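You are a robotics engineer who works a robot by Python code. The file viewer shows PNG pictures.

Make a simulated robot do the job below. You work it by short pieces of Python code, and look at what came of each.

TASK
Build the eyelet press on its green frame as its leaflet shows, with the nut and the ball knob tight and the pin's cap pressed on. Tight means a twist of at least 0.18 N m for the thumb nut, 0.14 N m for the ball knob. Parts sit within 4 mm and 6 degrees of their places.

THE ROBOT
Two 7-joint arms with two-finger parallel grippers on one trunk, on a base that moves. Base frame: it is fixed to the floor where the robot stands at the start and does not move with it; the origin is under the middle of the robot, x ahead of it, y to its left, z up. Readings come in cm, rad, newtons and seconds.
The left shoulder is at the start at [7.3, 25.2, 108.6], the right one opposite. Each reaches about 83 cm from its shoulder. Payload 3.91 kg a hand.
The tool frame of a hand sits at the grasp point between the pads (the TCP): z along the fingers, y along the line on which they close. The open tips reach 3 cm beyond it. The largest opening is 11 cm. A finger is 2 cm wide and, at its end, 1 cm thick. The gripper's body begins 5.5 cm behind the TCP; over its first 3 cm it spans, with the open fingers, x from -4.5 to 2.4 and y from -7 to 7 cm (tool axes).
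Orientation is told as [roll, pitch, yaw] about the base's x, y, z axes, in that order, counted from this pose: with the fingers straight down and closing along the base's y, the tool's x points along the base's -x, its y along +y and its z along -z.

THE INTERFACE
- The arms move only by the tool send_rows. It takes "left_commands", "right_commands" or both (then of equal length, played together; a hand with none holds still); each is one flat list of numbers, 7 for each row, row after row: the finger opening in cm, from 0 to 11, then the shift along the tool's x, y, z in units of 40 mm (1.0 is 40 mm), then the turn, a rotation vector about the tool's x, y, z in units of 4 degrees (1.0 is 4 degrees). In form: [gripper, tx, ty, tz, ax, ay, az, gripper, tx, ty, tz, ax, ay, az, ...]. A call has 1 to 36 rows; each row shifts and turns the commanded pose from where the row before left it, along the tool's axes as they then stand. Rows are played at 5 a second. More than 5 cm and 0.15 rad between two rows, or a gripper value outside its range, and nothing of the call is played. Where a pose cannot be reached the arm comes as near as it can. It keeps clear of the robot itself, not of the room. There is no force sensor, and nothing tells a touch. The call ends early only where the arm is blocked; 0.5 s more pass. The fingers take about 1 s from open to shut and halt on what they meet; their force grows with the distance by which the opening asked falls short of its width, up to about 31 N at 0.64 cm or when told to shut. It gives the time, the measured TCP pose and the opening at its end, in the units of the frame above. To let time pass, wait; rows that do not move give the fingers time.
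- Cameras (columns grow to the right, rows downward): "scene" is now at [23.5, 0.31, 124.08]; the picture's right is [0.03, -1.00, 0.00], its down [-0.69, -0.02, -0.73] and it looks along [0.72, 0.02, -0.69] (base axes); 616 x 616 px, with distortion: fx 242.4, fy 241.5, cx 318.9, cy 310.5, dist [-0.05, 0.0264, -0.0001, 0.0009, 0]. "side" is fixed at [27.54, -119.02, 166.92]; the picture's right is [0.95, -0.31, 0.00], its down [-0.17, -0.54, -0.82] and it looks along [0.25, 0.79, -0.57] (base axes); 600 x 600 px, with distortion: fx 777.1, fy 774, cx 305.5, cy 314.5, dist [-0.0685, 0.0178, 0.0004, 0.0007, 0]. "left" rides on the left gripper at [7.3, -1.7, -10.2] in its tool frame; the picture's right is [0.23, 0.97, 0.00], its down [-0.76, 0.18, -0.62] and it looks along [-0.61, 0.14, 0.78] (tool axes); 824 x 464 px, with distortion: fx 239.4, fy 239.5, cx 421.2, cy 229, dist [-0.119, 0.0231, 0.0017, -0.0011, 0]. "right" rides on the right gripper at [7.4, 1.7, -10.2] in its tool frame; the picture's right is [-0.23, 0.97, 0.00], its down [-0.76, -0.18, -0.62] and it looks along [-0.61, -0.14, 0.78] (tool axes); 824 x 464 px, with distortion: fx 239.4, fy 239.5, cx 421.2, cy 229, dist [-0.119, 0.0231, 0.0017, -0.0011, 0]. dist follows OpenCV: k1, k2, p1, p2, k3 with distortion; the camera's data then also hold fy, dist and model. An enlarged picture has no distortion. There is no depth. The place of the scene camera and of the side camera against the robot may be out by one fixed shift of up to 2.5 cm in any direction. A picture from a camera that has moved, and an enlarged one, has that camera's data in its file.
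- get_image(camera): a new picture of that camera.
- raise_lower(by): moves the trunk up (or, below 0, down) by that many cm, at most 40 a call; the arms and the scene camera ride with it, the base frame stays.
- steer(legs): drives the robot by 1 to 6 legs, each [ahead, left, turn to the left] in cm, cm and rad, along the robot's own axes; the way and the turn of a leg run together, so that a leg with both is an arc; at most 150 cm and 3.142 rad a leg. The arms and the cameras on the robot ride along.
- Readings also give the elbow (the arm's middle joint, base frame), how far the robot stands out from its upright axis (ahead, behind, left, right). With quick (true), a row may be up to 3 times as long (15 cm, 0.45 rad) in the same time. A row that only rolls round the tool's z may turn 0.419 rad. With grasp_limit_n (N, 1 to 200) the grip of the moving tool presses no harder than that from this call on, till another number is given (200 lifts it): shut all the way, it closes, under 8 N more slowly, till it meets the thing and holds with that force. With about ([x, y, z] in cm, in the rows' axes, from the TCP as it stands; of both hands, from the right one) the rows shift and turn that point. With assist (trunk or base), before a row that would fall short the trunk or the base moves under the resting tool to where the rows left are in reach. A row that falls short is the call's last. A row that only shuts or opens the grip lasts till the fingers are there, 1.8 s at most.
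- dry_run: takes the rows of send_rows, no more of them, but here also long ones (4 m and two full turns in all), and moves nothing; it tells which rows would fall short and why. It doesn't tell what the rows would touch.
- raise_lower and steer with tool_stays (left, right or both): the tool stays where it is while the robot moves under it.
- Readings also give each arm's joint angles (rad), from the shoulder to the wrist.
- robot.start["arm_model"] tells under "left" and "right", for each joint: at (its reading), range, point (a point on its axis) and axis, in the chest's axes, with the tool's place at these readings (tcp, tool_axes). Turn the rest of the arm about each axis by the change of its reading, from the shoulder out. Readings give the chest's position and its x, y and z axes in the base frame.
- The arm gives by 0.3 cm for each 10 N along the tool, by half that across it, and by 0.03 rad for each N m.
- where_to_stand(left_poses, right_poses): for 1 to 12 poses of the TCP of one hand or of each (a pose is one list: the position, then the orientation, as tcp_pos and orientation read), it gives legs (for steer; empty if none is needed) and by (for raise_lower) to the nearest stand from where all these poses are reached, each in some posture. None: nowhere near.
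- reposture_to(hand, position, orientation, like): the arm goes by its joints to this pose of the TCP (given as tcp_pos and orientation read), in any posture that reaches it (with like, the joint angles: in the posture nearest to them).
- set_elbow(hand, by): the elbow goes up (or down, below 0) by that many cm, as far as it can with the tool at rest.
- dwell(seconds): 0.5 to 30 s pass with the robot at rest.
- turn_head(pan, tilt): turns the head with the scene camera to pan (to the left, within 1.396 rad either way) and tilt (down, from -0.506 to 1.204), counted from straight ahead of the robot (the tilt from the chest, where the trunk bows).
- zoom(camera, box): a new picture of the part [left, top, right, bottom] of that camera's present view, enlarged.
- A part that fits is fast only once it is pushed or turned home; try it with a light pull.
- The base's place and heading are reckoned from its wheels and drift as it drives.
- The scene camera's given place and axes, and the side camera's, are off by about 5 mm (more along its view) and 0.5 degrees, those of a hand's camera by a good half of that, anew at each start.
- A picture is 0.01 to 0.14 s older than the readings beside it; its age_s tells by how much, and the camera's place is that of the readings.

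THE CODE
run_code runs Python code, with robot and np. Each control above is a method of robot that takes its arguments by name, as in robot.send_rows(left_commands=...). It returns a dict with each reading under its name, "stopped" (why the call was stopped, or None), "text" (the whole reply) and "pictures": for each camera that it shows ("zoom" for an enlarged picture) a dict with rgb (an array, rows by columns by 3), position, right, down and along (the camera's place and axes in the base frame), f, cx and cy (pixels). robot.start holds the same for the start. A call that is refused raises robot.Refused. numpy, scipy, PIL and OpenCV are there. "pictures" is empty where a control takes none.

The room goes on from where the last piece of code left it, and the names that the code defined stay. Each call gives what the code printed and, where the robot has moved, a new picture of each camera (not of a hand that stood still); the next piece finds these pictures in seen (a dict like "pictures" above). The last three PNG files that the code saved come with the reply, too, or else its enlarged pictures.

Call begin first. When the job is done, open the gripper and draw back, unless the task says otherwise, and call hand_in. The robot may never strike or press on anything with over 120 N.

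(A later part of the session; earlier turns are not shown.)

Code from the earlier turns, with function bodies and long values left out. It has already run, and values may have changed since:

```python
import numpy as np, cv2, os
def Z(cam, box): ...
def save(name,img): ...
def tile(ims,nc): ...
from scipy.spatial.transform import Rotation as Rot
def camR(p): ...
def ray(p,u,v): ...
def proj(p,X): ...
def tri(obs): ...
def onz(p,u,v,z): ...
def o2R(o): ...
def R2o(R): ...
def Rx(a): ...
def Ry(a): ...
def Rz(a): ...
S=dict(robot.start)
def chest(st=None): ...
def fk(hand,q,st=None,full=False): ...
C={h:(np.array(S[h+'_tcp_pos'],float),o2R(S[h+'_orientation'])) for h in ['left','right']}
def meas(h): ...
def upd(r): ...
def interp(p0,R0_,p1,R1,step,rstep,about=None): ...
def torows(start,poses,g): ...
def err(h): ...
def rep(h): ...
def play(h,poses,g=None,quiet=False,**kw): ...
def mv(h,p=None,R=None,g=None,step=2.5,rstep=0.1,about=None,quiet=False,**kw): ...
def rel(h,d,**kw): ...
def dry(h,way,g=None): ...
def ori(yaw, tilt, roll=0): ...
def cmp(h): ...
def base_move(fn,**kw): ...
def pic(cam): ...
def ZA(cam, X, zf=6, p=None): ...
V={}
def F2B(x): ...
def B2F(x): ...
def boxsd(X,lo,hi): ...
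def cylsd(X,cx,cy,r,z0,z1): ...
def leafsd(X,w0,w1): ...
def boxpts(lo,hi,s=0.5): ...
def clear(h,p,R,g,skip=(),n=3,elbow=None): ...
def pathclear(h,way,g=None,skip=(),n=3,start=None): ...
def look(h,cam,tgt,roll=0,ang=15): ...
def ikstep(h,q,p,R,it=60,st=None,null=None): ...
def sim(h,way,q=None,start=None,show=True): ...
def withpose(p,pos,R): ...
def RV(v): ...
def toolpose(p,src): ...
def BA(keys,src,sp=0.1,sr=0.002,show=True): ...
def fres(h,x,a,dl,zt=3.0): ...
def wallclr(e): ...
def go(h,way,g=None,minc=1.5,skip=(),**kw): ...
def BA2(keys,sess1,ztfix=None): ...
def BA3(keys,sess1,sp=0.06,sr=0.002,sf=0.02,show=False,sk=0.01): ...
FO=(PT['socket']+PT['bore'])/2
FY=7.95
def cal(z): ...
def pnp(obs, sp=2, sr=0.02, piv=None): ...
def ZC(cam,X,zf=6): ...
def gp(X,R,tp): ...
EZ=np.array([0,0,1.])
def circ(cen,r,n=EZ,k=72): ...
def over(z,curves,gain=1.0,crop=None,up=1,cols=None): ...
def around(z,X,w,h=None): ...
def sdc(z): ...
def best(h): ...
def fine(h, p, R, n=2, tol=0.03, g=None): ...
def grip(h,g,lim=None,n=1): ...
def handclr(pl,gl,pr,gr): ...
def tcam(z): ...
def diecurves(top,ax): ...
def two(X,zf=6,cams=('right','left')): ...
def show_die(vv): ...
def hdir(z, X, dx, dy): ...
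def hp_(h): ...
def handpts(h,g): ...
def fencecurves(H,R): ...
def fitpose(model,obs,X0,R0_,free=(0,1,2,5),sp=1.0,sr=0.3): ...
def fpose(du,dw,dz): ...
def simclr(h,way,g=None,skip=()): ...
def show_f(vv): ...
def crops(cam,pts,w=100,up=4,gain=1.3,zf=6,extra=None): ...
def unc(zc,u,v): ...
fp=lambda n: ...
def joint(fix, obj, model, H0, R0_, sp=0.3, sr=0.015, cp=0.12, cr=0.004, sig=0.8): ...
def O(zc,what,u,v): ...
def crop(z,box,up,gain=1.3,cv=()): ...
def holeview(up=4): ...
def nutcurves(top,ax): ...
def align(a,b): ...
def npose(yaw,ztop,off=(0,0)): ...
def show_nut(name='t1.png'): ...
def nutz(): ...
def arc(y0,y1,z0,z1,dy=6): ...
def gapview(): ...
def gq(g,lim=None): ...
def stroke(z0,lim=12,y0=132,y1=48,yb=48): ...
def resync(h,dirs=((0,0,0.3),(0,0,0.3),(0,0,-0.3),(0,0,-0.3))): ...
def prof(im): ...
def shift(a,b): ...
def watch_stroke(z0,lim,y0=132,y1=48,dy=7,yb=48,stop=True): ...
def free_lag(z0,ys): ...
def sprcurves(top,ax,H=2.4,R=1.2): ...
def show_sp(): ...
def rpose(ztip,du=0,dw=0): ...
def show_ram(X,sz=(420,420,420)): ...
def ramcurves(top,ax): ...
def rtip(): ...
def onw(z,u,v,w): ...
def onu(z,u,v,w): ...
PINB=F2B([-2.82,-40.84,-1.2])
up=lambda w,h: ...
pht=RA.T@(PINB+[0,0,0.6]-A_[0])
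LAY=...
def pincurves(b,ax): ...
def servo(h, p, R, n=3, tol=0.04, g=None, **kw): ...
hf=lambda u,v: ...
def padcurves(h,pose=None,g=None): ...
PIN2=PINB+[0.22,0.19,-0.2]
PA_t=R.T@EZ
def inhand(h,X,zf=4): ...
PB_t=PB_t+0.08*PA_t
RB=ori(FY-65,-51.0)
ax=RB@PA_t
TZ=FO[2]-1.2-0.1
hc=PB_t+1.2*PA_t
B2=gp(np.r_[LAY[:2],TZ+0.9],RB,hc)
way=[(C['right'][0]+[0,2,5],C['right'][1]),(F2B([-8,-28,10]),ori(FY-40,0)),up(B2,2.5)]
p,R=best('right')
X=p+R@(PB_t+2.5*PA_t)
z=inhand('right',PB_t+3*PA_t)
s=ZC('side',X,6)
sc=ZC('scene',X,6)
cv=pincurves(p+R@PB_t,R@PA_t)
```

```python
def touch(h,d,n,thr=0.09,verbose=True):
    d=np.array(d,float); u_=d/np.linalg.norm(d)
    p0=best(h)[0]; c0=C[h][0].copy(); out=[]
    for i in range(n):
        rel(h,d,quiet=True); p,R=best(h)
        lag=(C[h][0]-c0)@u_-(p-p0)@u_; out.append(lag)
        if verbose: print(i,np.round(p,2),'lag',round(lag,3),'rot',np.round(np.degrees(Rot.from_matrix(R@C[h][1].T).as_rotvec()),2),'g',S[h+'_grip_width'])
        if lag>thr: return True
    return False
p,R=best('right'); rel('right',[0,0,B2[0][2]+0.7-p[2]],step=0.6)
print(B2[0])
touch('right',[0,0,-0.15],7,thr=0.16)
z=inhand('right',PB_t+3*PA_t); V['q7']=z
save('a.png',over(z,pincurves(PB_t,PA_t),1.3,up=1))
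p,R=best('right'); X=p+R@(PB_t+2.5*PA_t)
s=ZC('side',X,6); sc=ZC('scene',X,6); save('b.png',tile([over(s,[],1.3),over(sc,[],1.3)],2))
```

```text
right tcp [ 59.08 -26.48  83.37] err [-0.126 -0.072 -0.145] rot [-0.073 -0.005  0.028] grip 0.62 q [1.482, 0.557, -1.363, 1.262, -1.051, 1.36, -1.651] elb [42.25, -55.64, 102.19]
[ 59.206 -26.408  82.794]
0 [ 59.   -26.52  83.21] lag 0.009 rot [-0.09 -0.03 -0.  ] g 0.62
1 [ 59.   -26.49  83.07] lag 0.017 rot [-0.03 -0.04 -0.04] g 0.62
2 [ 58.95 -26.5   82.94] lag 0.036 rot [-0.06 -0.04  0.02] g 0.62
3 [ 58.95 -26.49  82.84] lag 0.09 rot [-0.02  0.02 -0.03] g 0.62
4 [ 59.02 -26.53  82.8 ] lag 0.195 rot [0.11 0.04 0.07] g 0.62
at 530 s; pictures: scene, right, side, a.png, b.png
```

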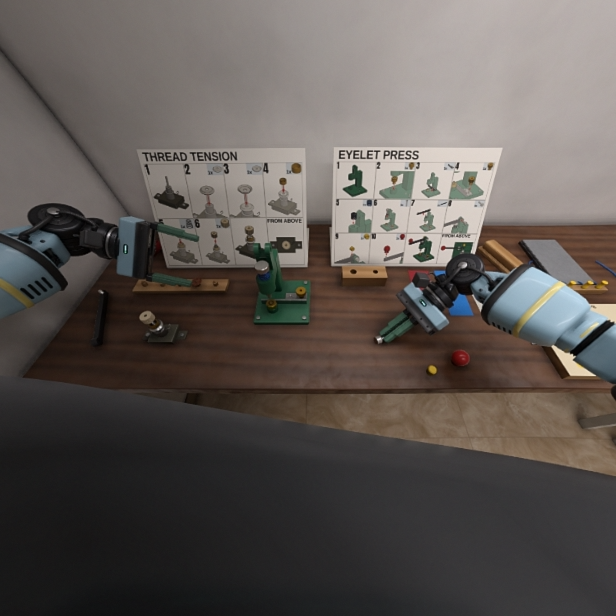

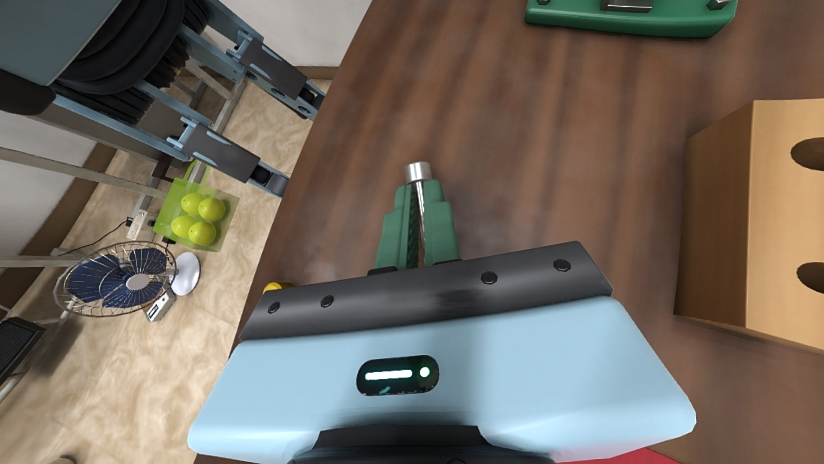

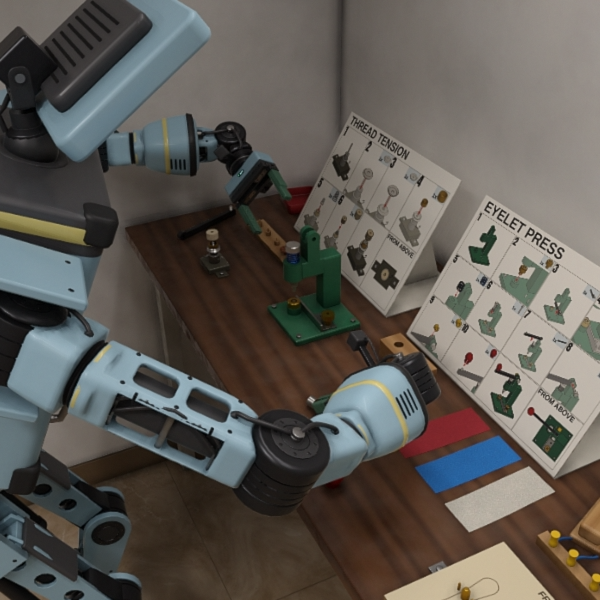

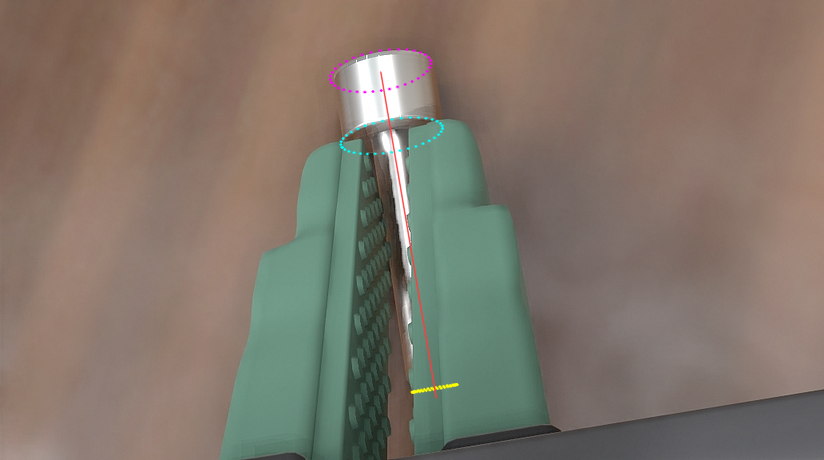

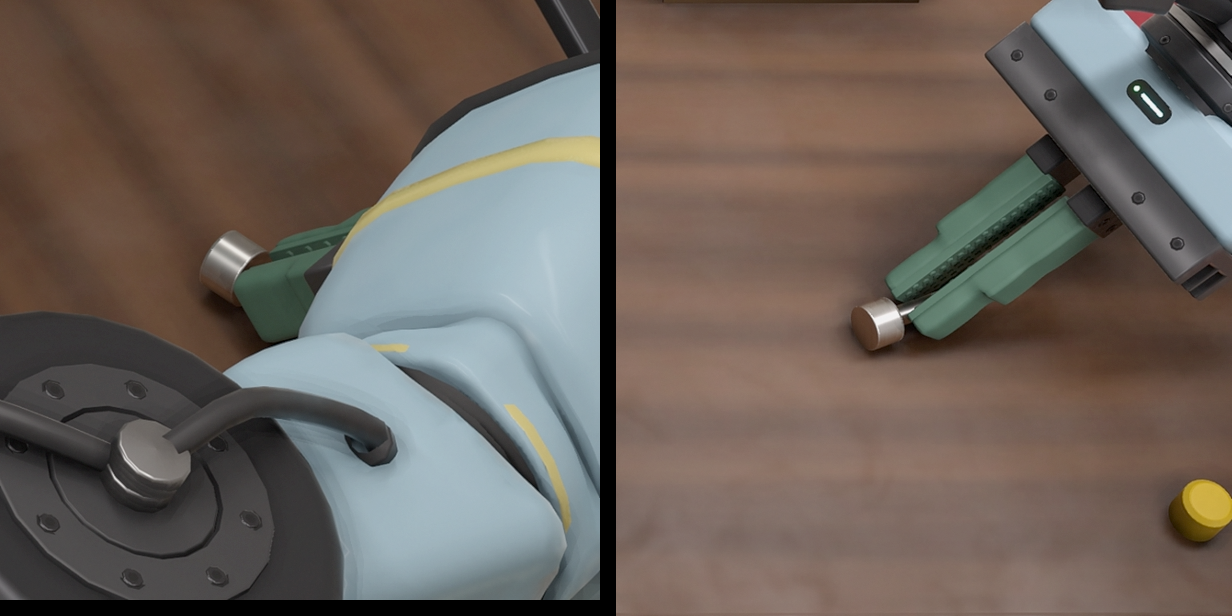

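```python
rel('right',[0,0,0.15])
grip('right',1.1,n=3); robot.dwell(seconds=1.0)
z1=inhand('right',PB_t+3*PA_t)
grip('right',2.6,n=3); upd(robot.dwell(seconds=1.5))
z2=inhand('right',PB_t+3*PA_t); upd(robot.dwell(seconds=2)); z3=inhand('right',PB_t+3*PA_t)
save('a.png',tile([over(z,pincurves(PB_t,PA_t),1.3) for z in (z1,z2,z3)],2))
```

```text
right tcp [ 59.12 -26.44  82.83] err [-0.086 -0.032 -0.085] rot [ 0.139  0.09  -0.017] grip 0.62 q [1.473, 0.55, -1.361, 1.243, -1.049, 1.361, -1.669] elb [42.07, -55.5, 102.19]
grip right 1.14 err [-0.126 -0.172 -0.135] [-0.103  0.148  0.034]
grip right 2.62 err [-0.126 -0.172 -0.125] [-0.103  0.148  0.034]
at 537 s; pictures: scene, right, side, a.png
```

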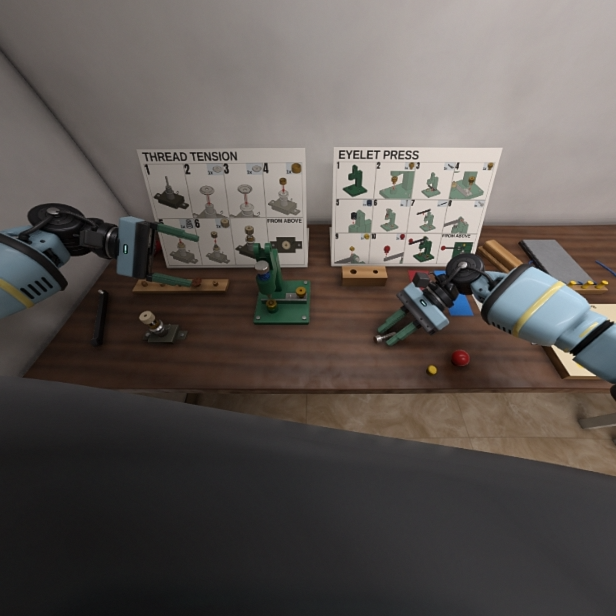

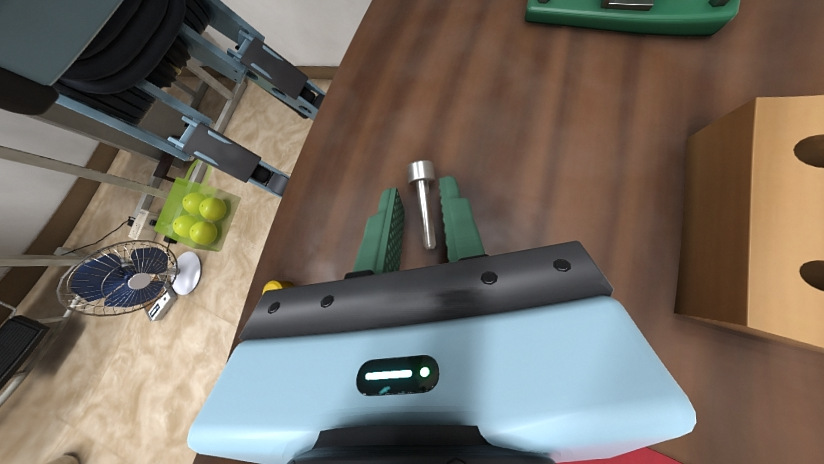

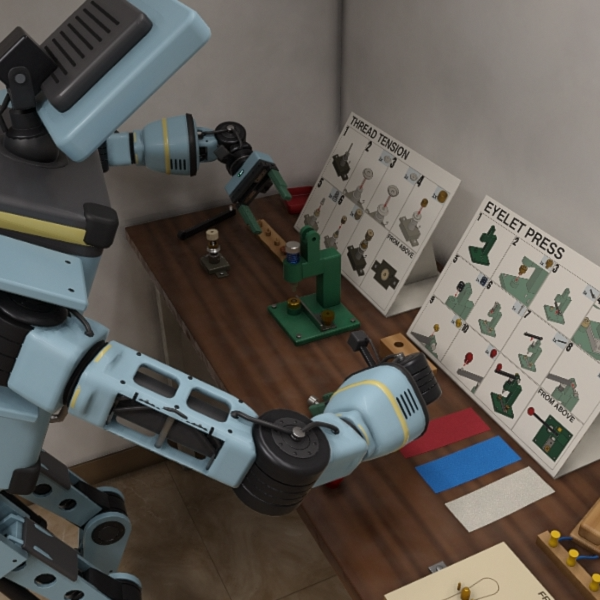

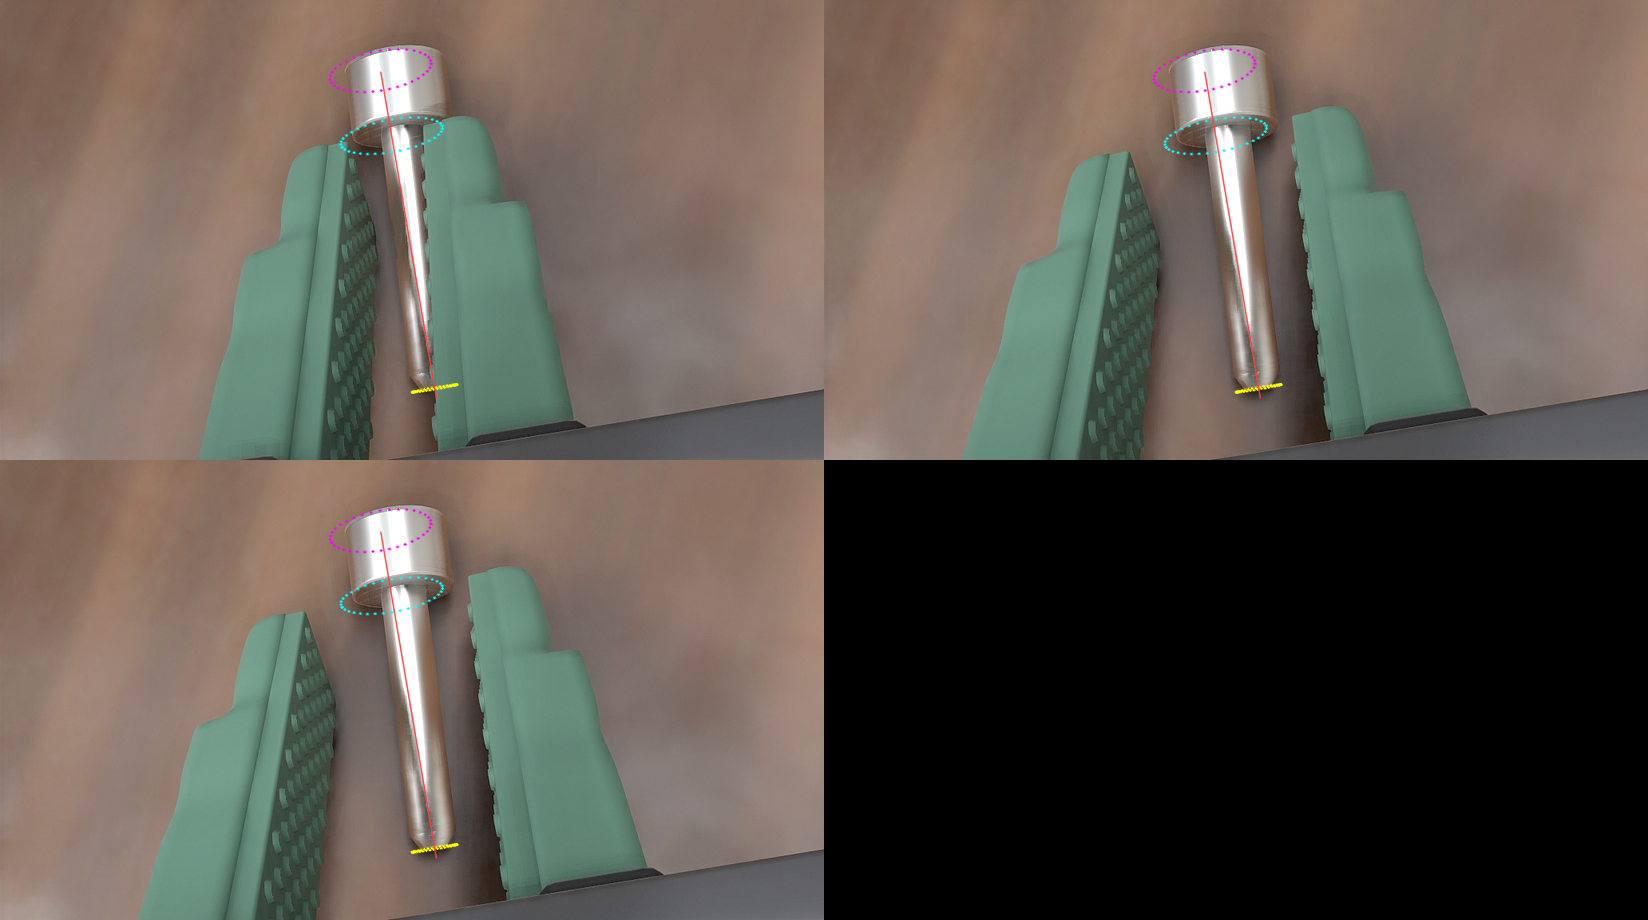

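```python
p,R=best('right'); z=ZC('right',p+R@(PB_t+3*PA_t),4); V['q8']=z
TZ=80.10
H1=onz(z,403,122,TZ+0.895); T1=onz(z,433,390,TZ+0.37); print(H1,T1,np.linalg.norm(T1-H1))
pax=(T1-H1)/np.linalg.norm(T1-H1); yawp=np.degrees(np.arctan2(pax[1],pax[0])); print(yawp-FY, np.degrees(np.arcsin(pax[2])))
save('a.png',over(z,pincurves(H1-1.2*pax,pax),1.3,up=2))
fwp=Rz(yawp)@np.array([1.,0,0])
RC=ori(yawp,30)
Xc=H1-1.05*fwp; Xc[2]=TZ+0.15
C_=gp(Xc,RC,[1,0,2.95])
way=[up(C['right'],4),up(C_,4)]
print(simclr('right',way+[C_],3.0)); sim('right',way+[C_]); dry('right',way+[C_]);
```

```text
[ 57.425 -23.666  80.995] [ 59.731 -27.728  80.47 ] 4.700526152498846
-68.35959813534808 -6.41272418144737
([(0.03, 'finger', 'table'), (4.66, 'back', 'table'), (5.66, 'body', 'table'), (6.11, 'cam', 'table')], 0.0, array([ 1.87,  0.13, -1.94,  1.66, -1.98,  1.66, -0.48]))
 q [ 1.53  0.58 -1.35  1.32 -1.03  1.38 -1.58] elb [ 42. -57. 104.] worst 0.0
 q [ 1.95  0.15 -1.9   1.72 -1.91  1.71 -0.48] elb [ 49. -43. 114.] worst 0.0001
 q [ 1.88  0.13 -1.95  1.66 -1.97  1.65 -0.48] elb [ 49. -42. 112.] worst 0.0
every row is in reach
at 537 s; pictures: scene, side, a.png
```

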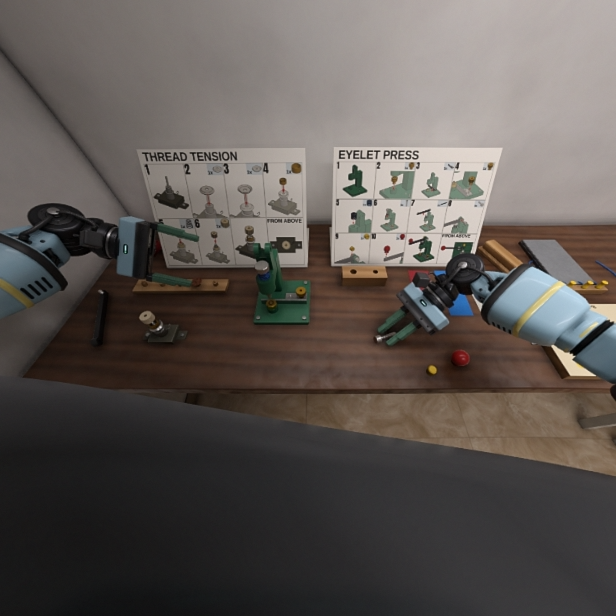

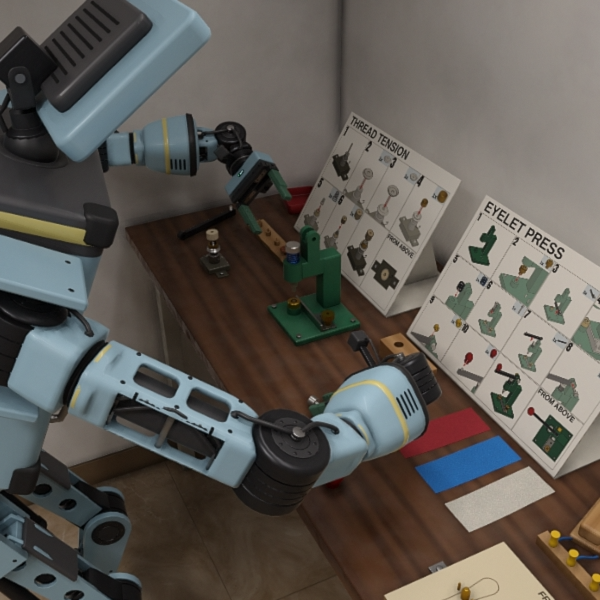

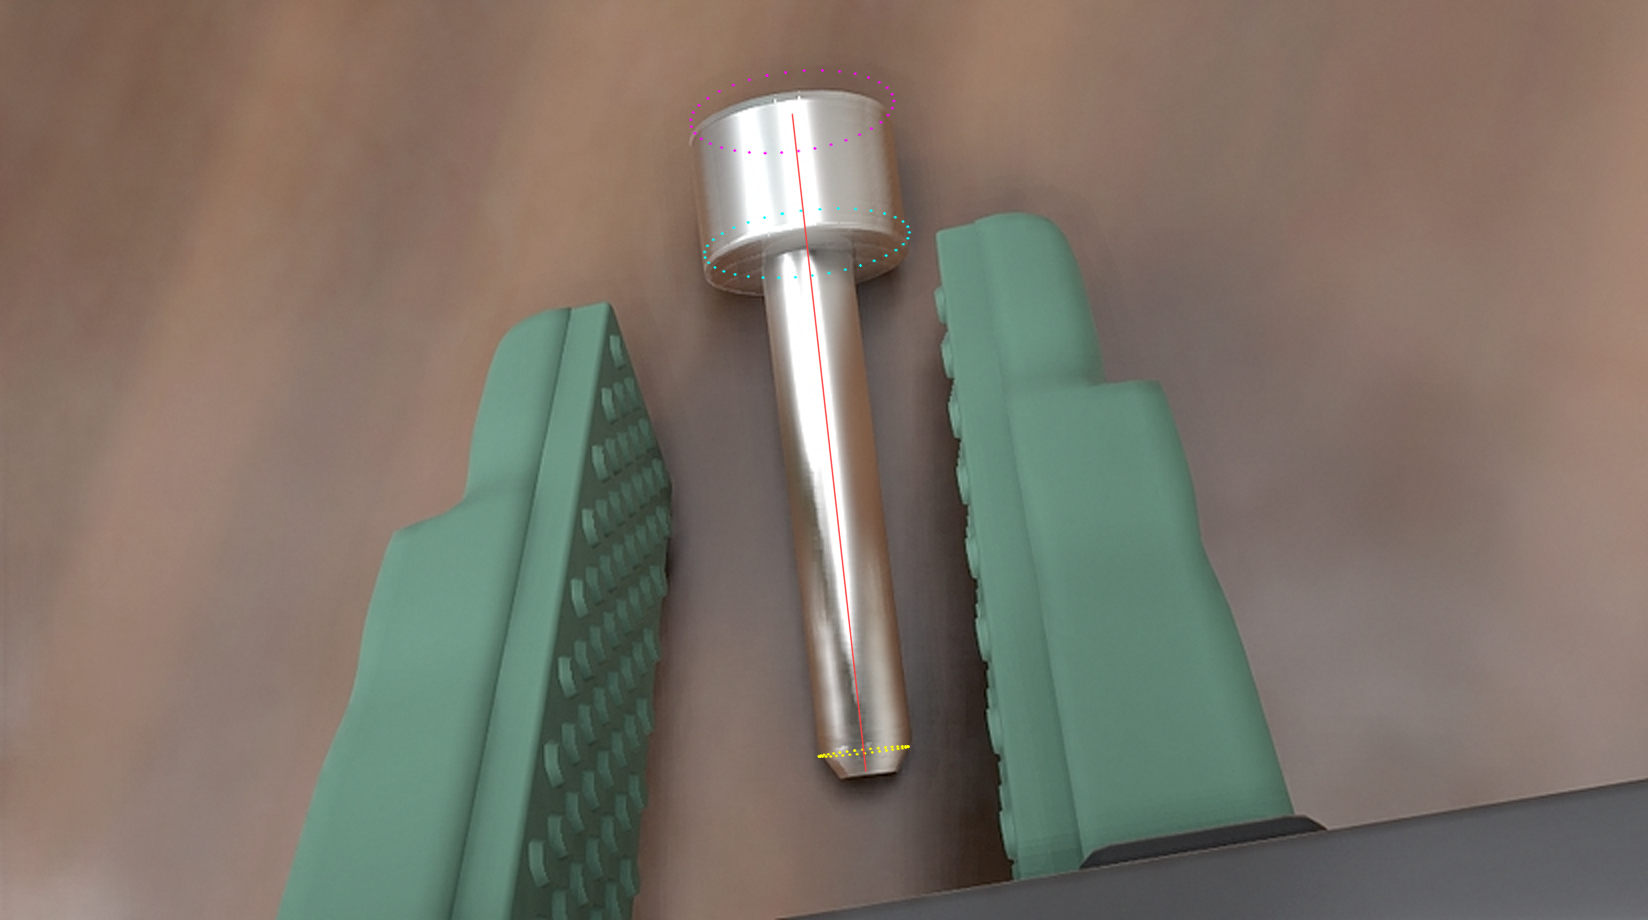

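```python
H1=H1+0.13*pax
Xc=H1-1.05*fwp; Xc[2]=TZ+0.15
C_=gp(Xc,RC,[1,0,2.95])
rel('right',[0,0,1.5],step=0.5,quiet=True)
go('right',[up(C['right'],3),up(C_,3)],g=3.2,minc=1.0,step=2,rstep=0.09)
z=ZC('right',H1+1.5*pax,4); V['q9']=z
save('a.png',over(z,pincurves(H1-1.2*pax,pax),1.3,up=2))
s=ZC('side',H1,6); sc=ZC('scene',H1,6); cv=pincurves(H1-1.2*pax,pax); save('b.png',tile([over(s,cv,1.3),over(sc,cv,1.3)],2))
```

```text
clear [(3.03, 'finger', 'table'), (6.33, 'back', 'table'), (7.21, 'body', 'ball')]
right tcp [ 56.49 -22.4   86.16] err [-0.179 -0.065 -0.145] rot [-0.145 -0.254  0.45 ] grip 3.25 q [1.909, 0.161, -1.895, 1.719, -1.958, 1.717, -0.483] elb [48.84, -43.12, 112.87]
at 542 s; pictures: scene, right, side, a.png, b.png
```

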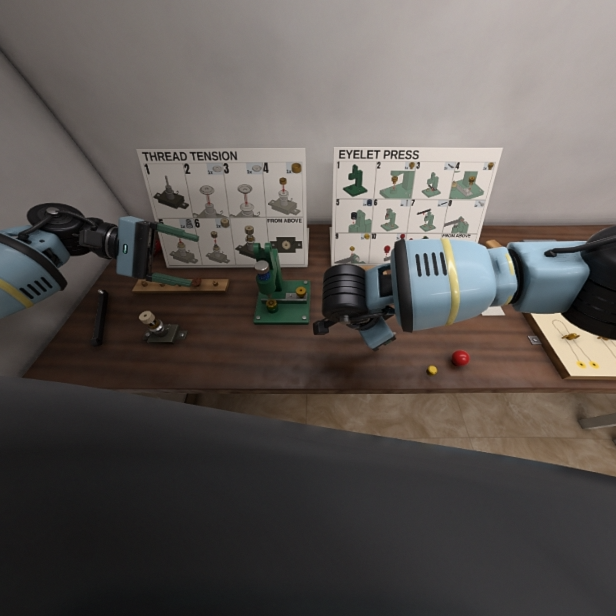

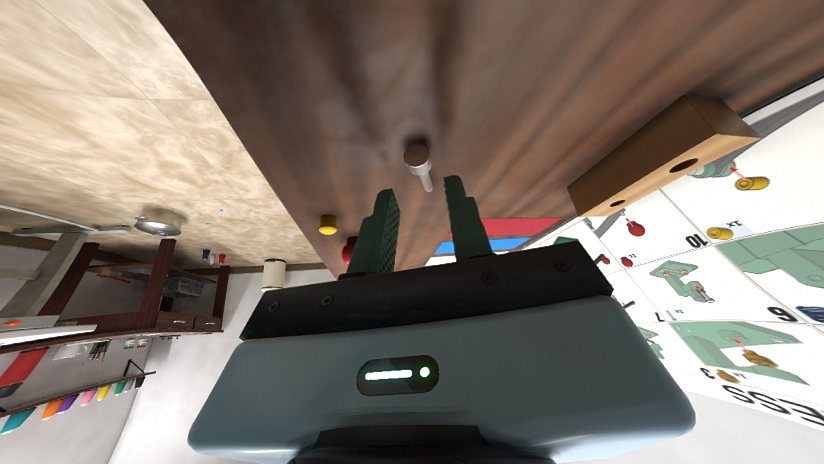

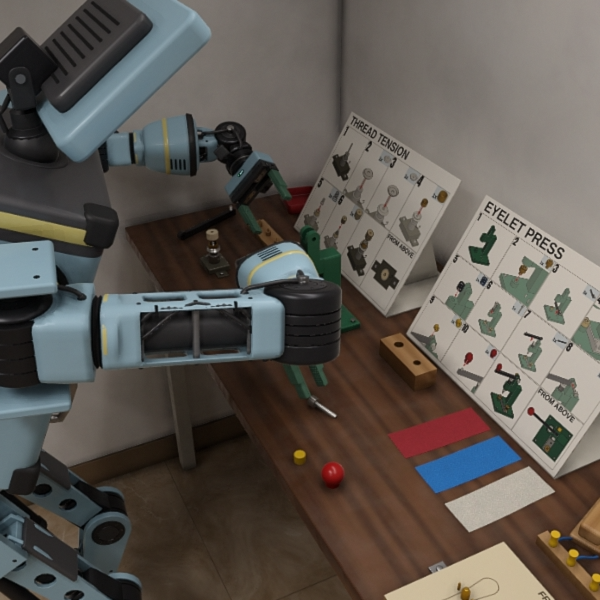

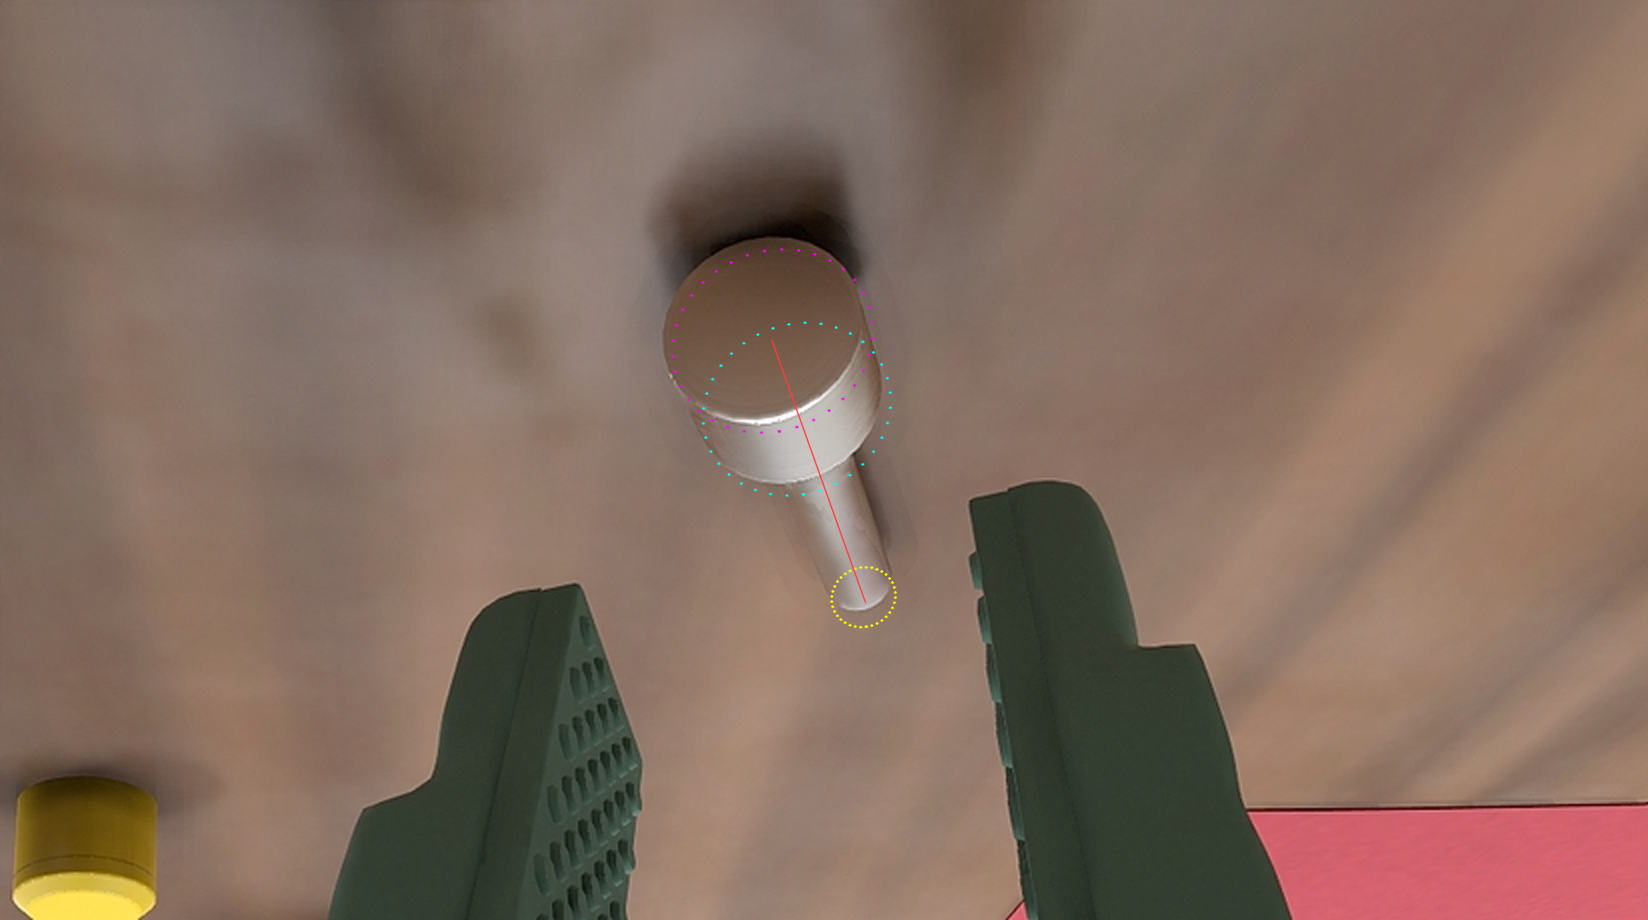

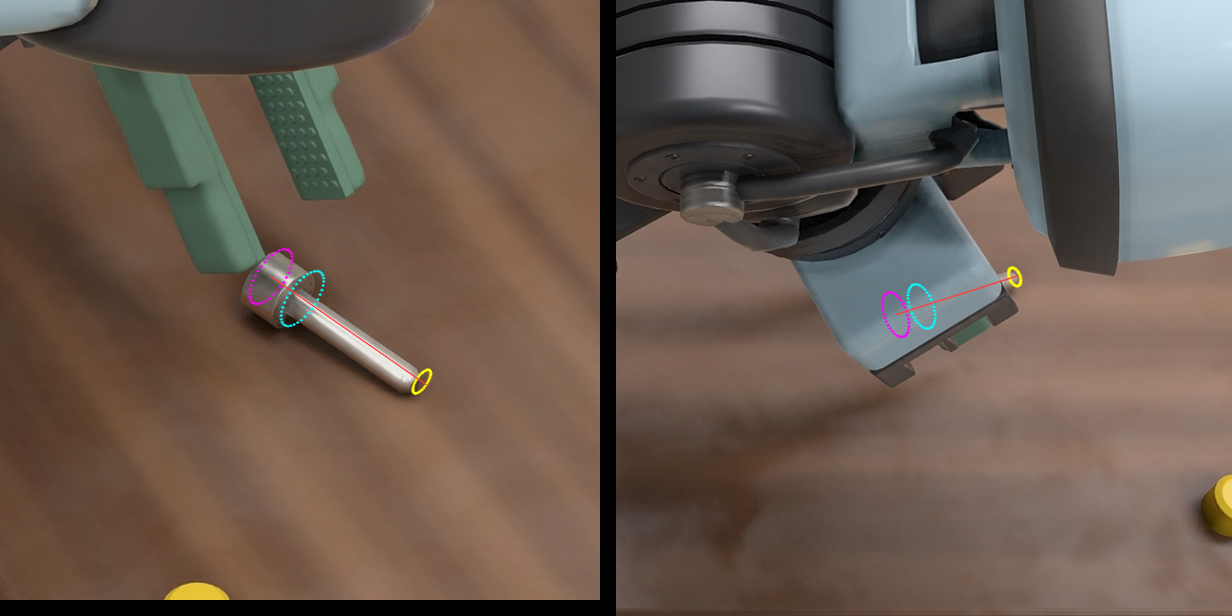

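```python
B0,r=tri([(V['q9'],*hf(762,329)),(V['q8'],*hf(796,131))]); print(B0,r,H1-1.2*pax)
T0,r=tri([(V['q9'],*hf(861,584)),(V['q8'],*hf(864,750))]); print(T0,r,np.linalg.norm(T0-B0))
pax=(T0-B0)/np.linalg.norm(T0-B0); yawp=np.degrees(np.arctan2(pax[1],pax[0])); print(yawp-FY, np.degrees(np.arcsin(pax[2])))
B0=onz(V['q9'],*hf(762,329),B0[2]); 
fwp=Rz(yawp)@np.array([1.,0,0]); RC=ori(yawp,30)
TZ2=B0[2]-1.03; print('table',TZ2)
Xc=B0+0.12*fwp; Xc[2]=TZ2+0.15
C_=gp(Xc,RC,[1,0,2.95])
e0=best('right')[0]-C['right'][0]
mv('right',C_[0]-e0+[0,0,0.7],RC,step=0.8)
servo('right',C_[0]+[0,0,0.5],RC,tol=0.07,n=2)
z=ZC('right',B0+2.5*pax,4); V['q10']=z
save('a.png',over(z,pincurves(B0,pax),1.3,up=2))
s=ZC('side',H1,6); save('b.png',over(s,[],1.3,up=2))
```

```text
[ 56.86  -22.733  80.999] [0.035 0.035] [ 56.9   -22.741  81.115]
[ 59.6   -27.49   80.404] [0.008 0.008] 5.522129332331981
-68.00189582790775 -6.193435858051997
table 79.96940456991176
right tcp [ 56.59 -22.26  83.8 ] err [-0.241 -0.021 -0.286] rot [-0.045 -0.198  0.092] grip 3.25 q [1.871, 0.143, -1.922, 1.677, -1.991, 1.684, -0.485] elb [49.03, -42.94, 111.15]
servo right left over [-0.128 -0.043  0.051] [ 0.178 -0.351  0.026]
at 544 s; pictures: scene, right, side, a.png, b.png
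```

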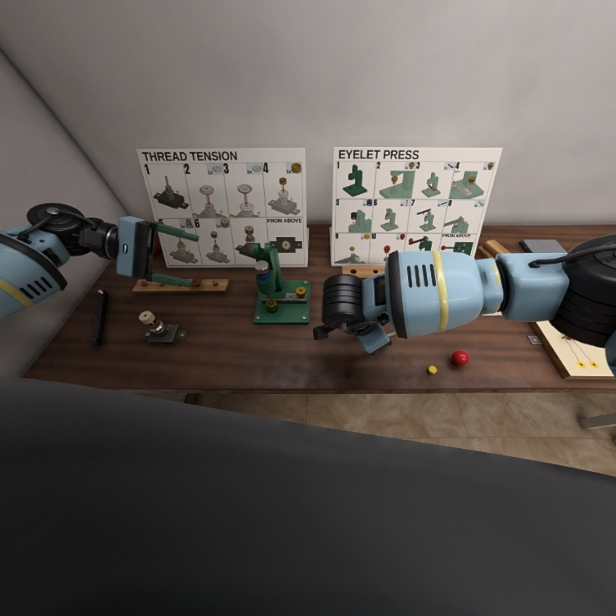

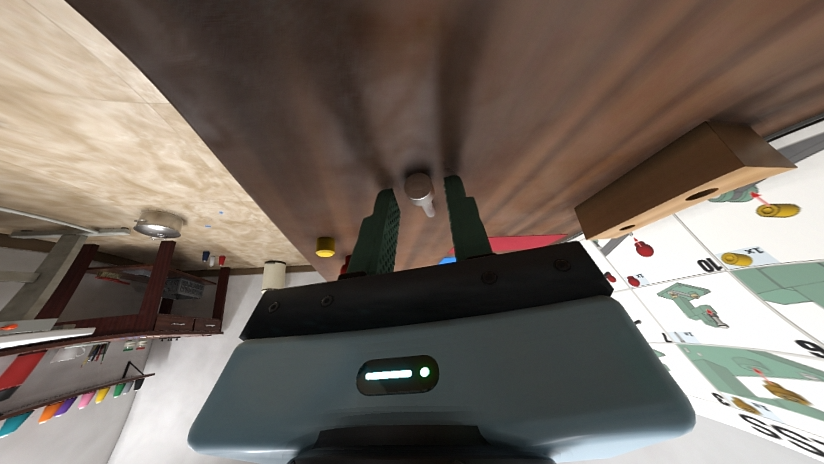

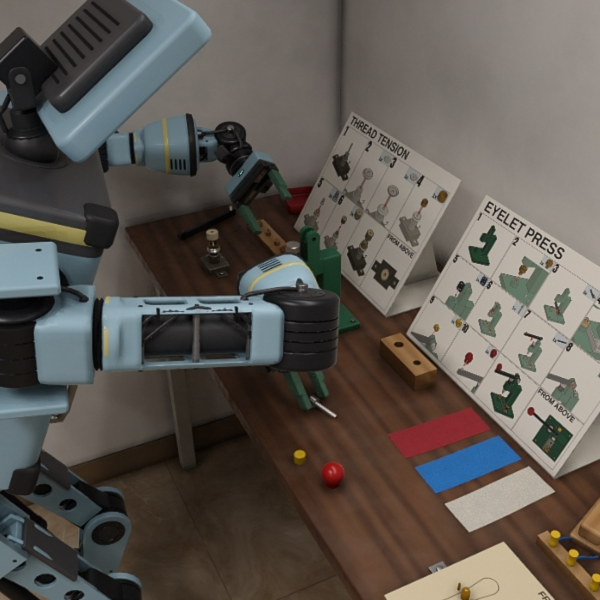

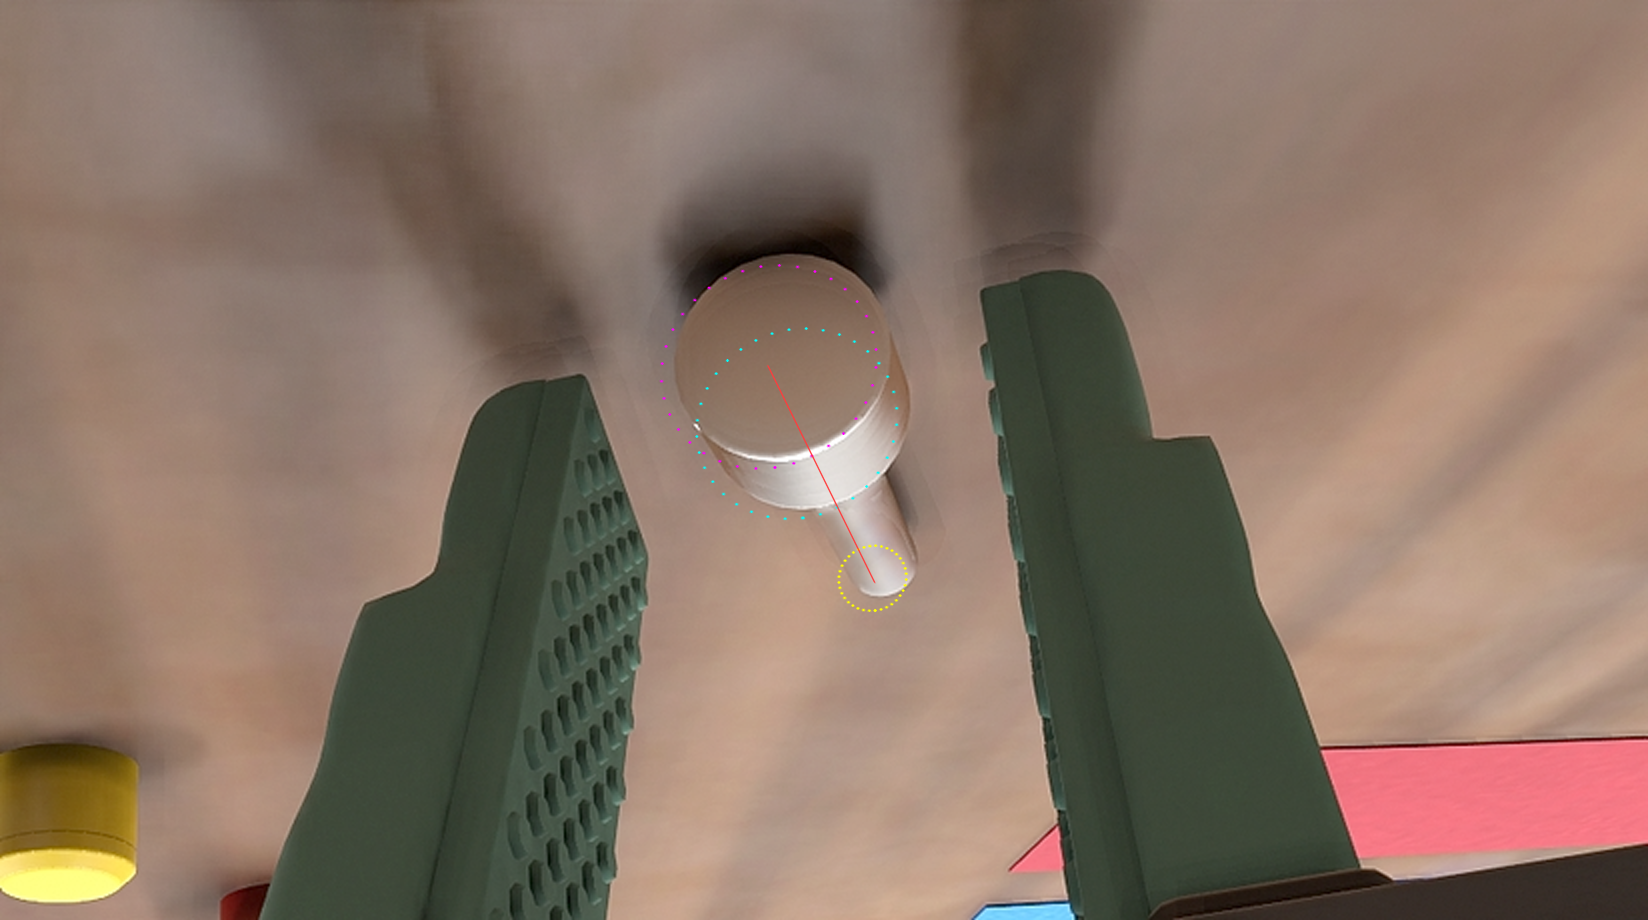

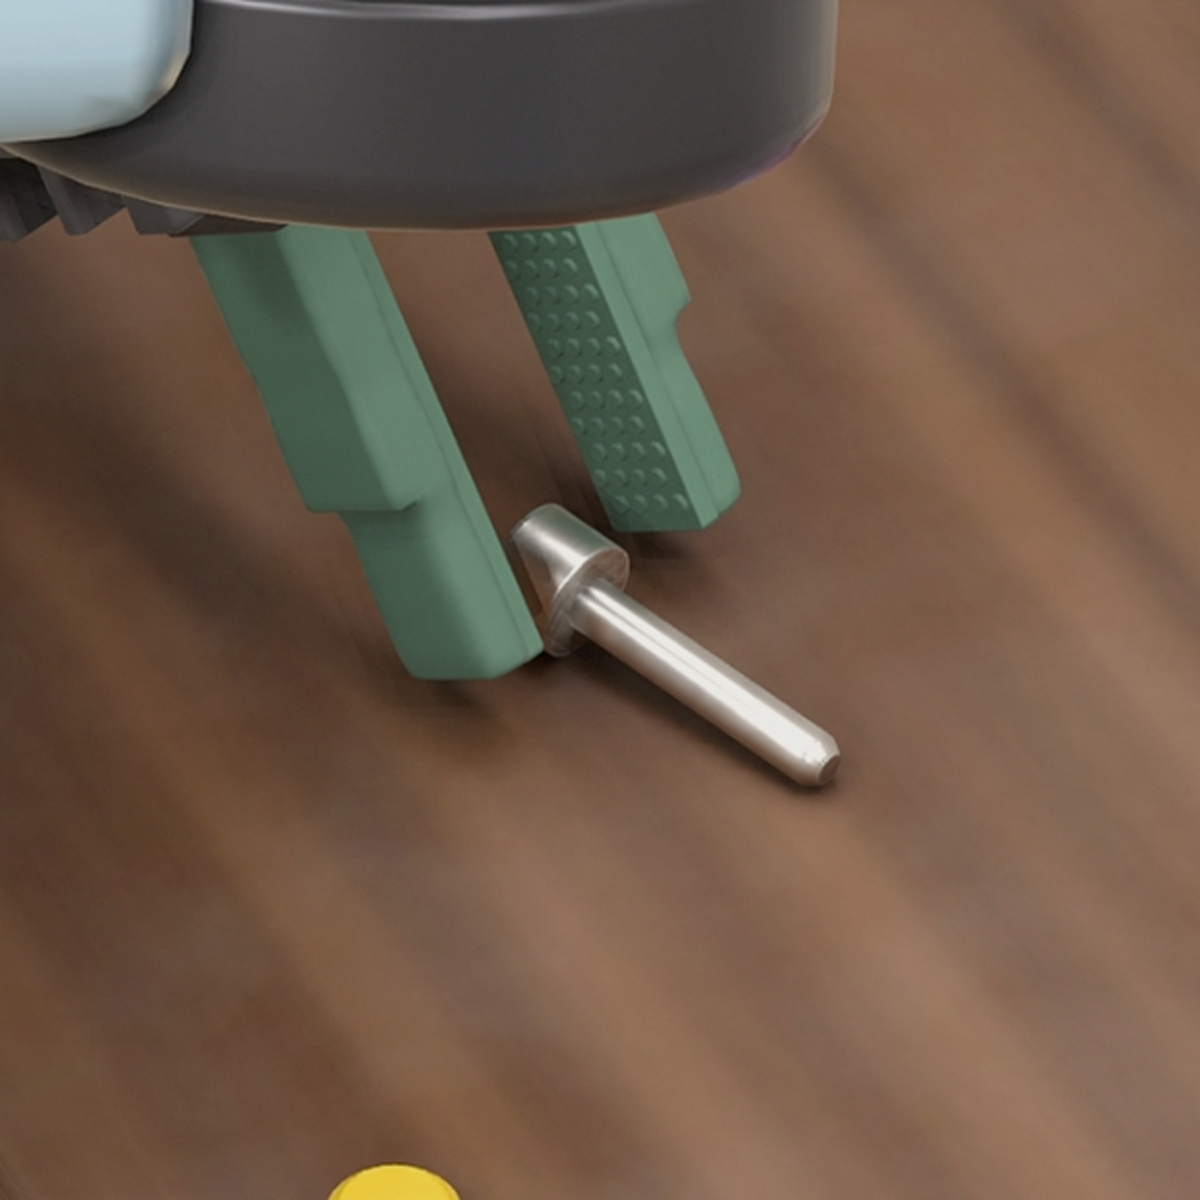

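```python
p,R=best('right'); Bn=onz(V['q10'],*hf(783,356),B0[2]-0.05); print('head in tool',R.T@(Bn-p))
dy=(R.T@(Bn-p))[1]
rel('right',np.array([0,0,-0.3])+dy*R[:,1]); touch('right',[0,0,-0.15],1,thr=0.12)
p,R=best('right'); print('corner above table',(p+R@[1,0,2.95])[2]-TZ2,'head in tool',R.T@(Bn-p))
z=ZC('right',B0+2.5*pax,4); s=ZC('side',H1,6)
save('a.png',tile([over(z,[],1.3),over(s,[],1.3)],2))
```

```text
head in tool [0.94  0.025 2.545]
right tcp [ 56.66 -22.28  83.42] err [-0.268 -0.078 -0.254] rot [-0.312  0.012  0.041] grip 3.25 q [1.866, 0.14, -1.925, 1.662, -1.99, 1.677, -0.497] elb [49.16, -42.42, 110.65]
0 [ 56.66 -22.32  83.24] lag -0.06 rot [-0.35  0.07 -0.03] g 3.25
corner above table 0.21875852229428006 head in tool [0.746 0.081 2.217]
at 545 s; pictures: scene, right, side, a.png
```

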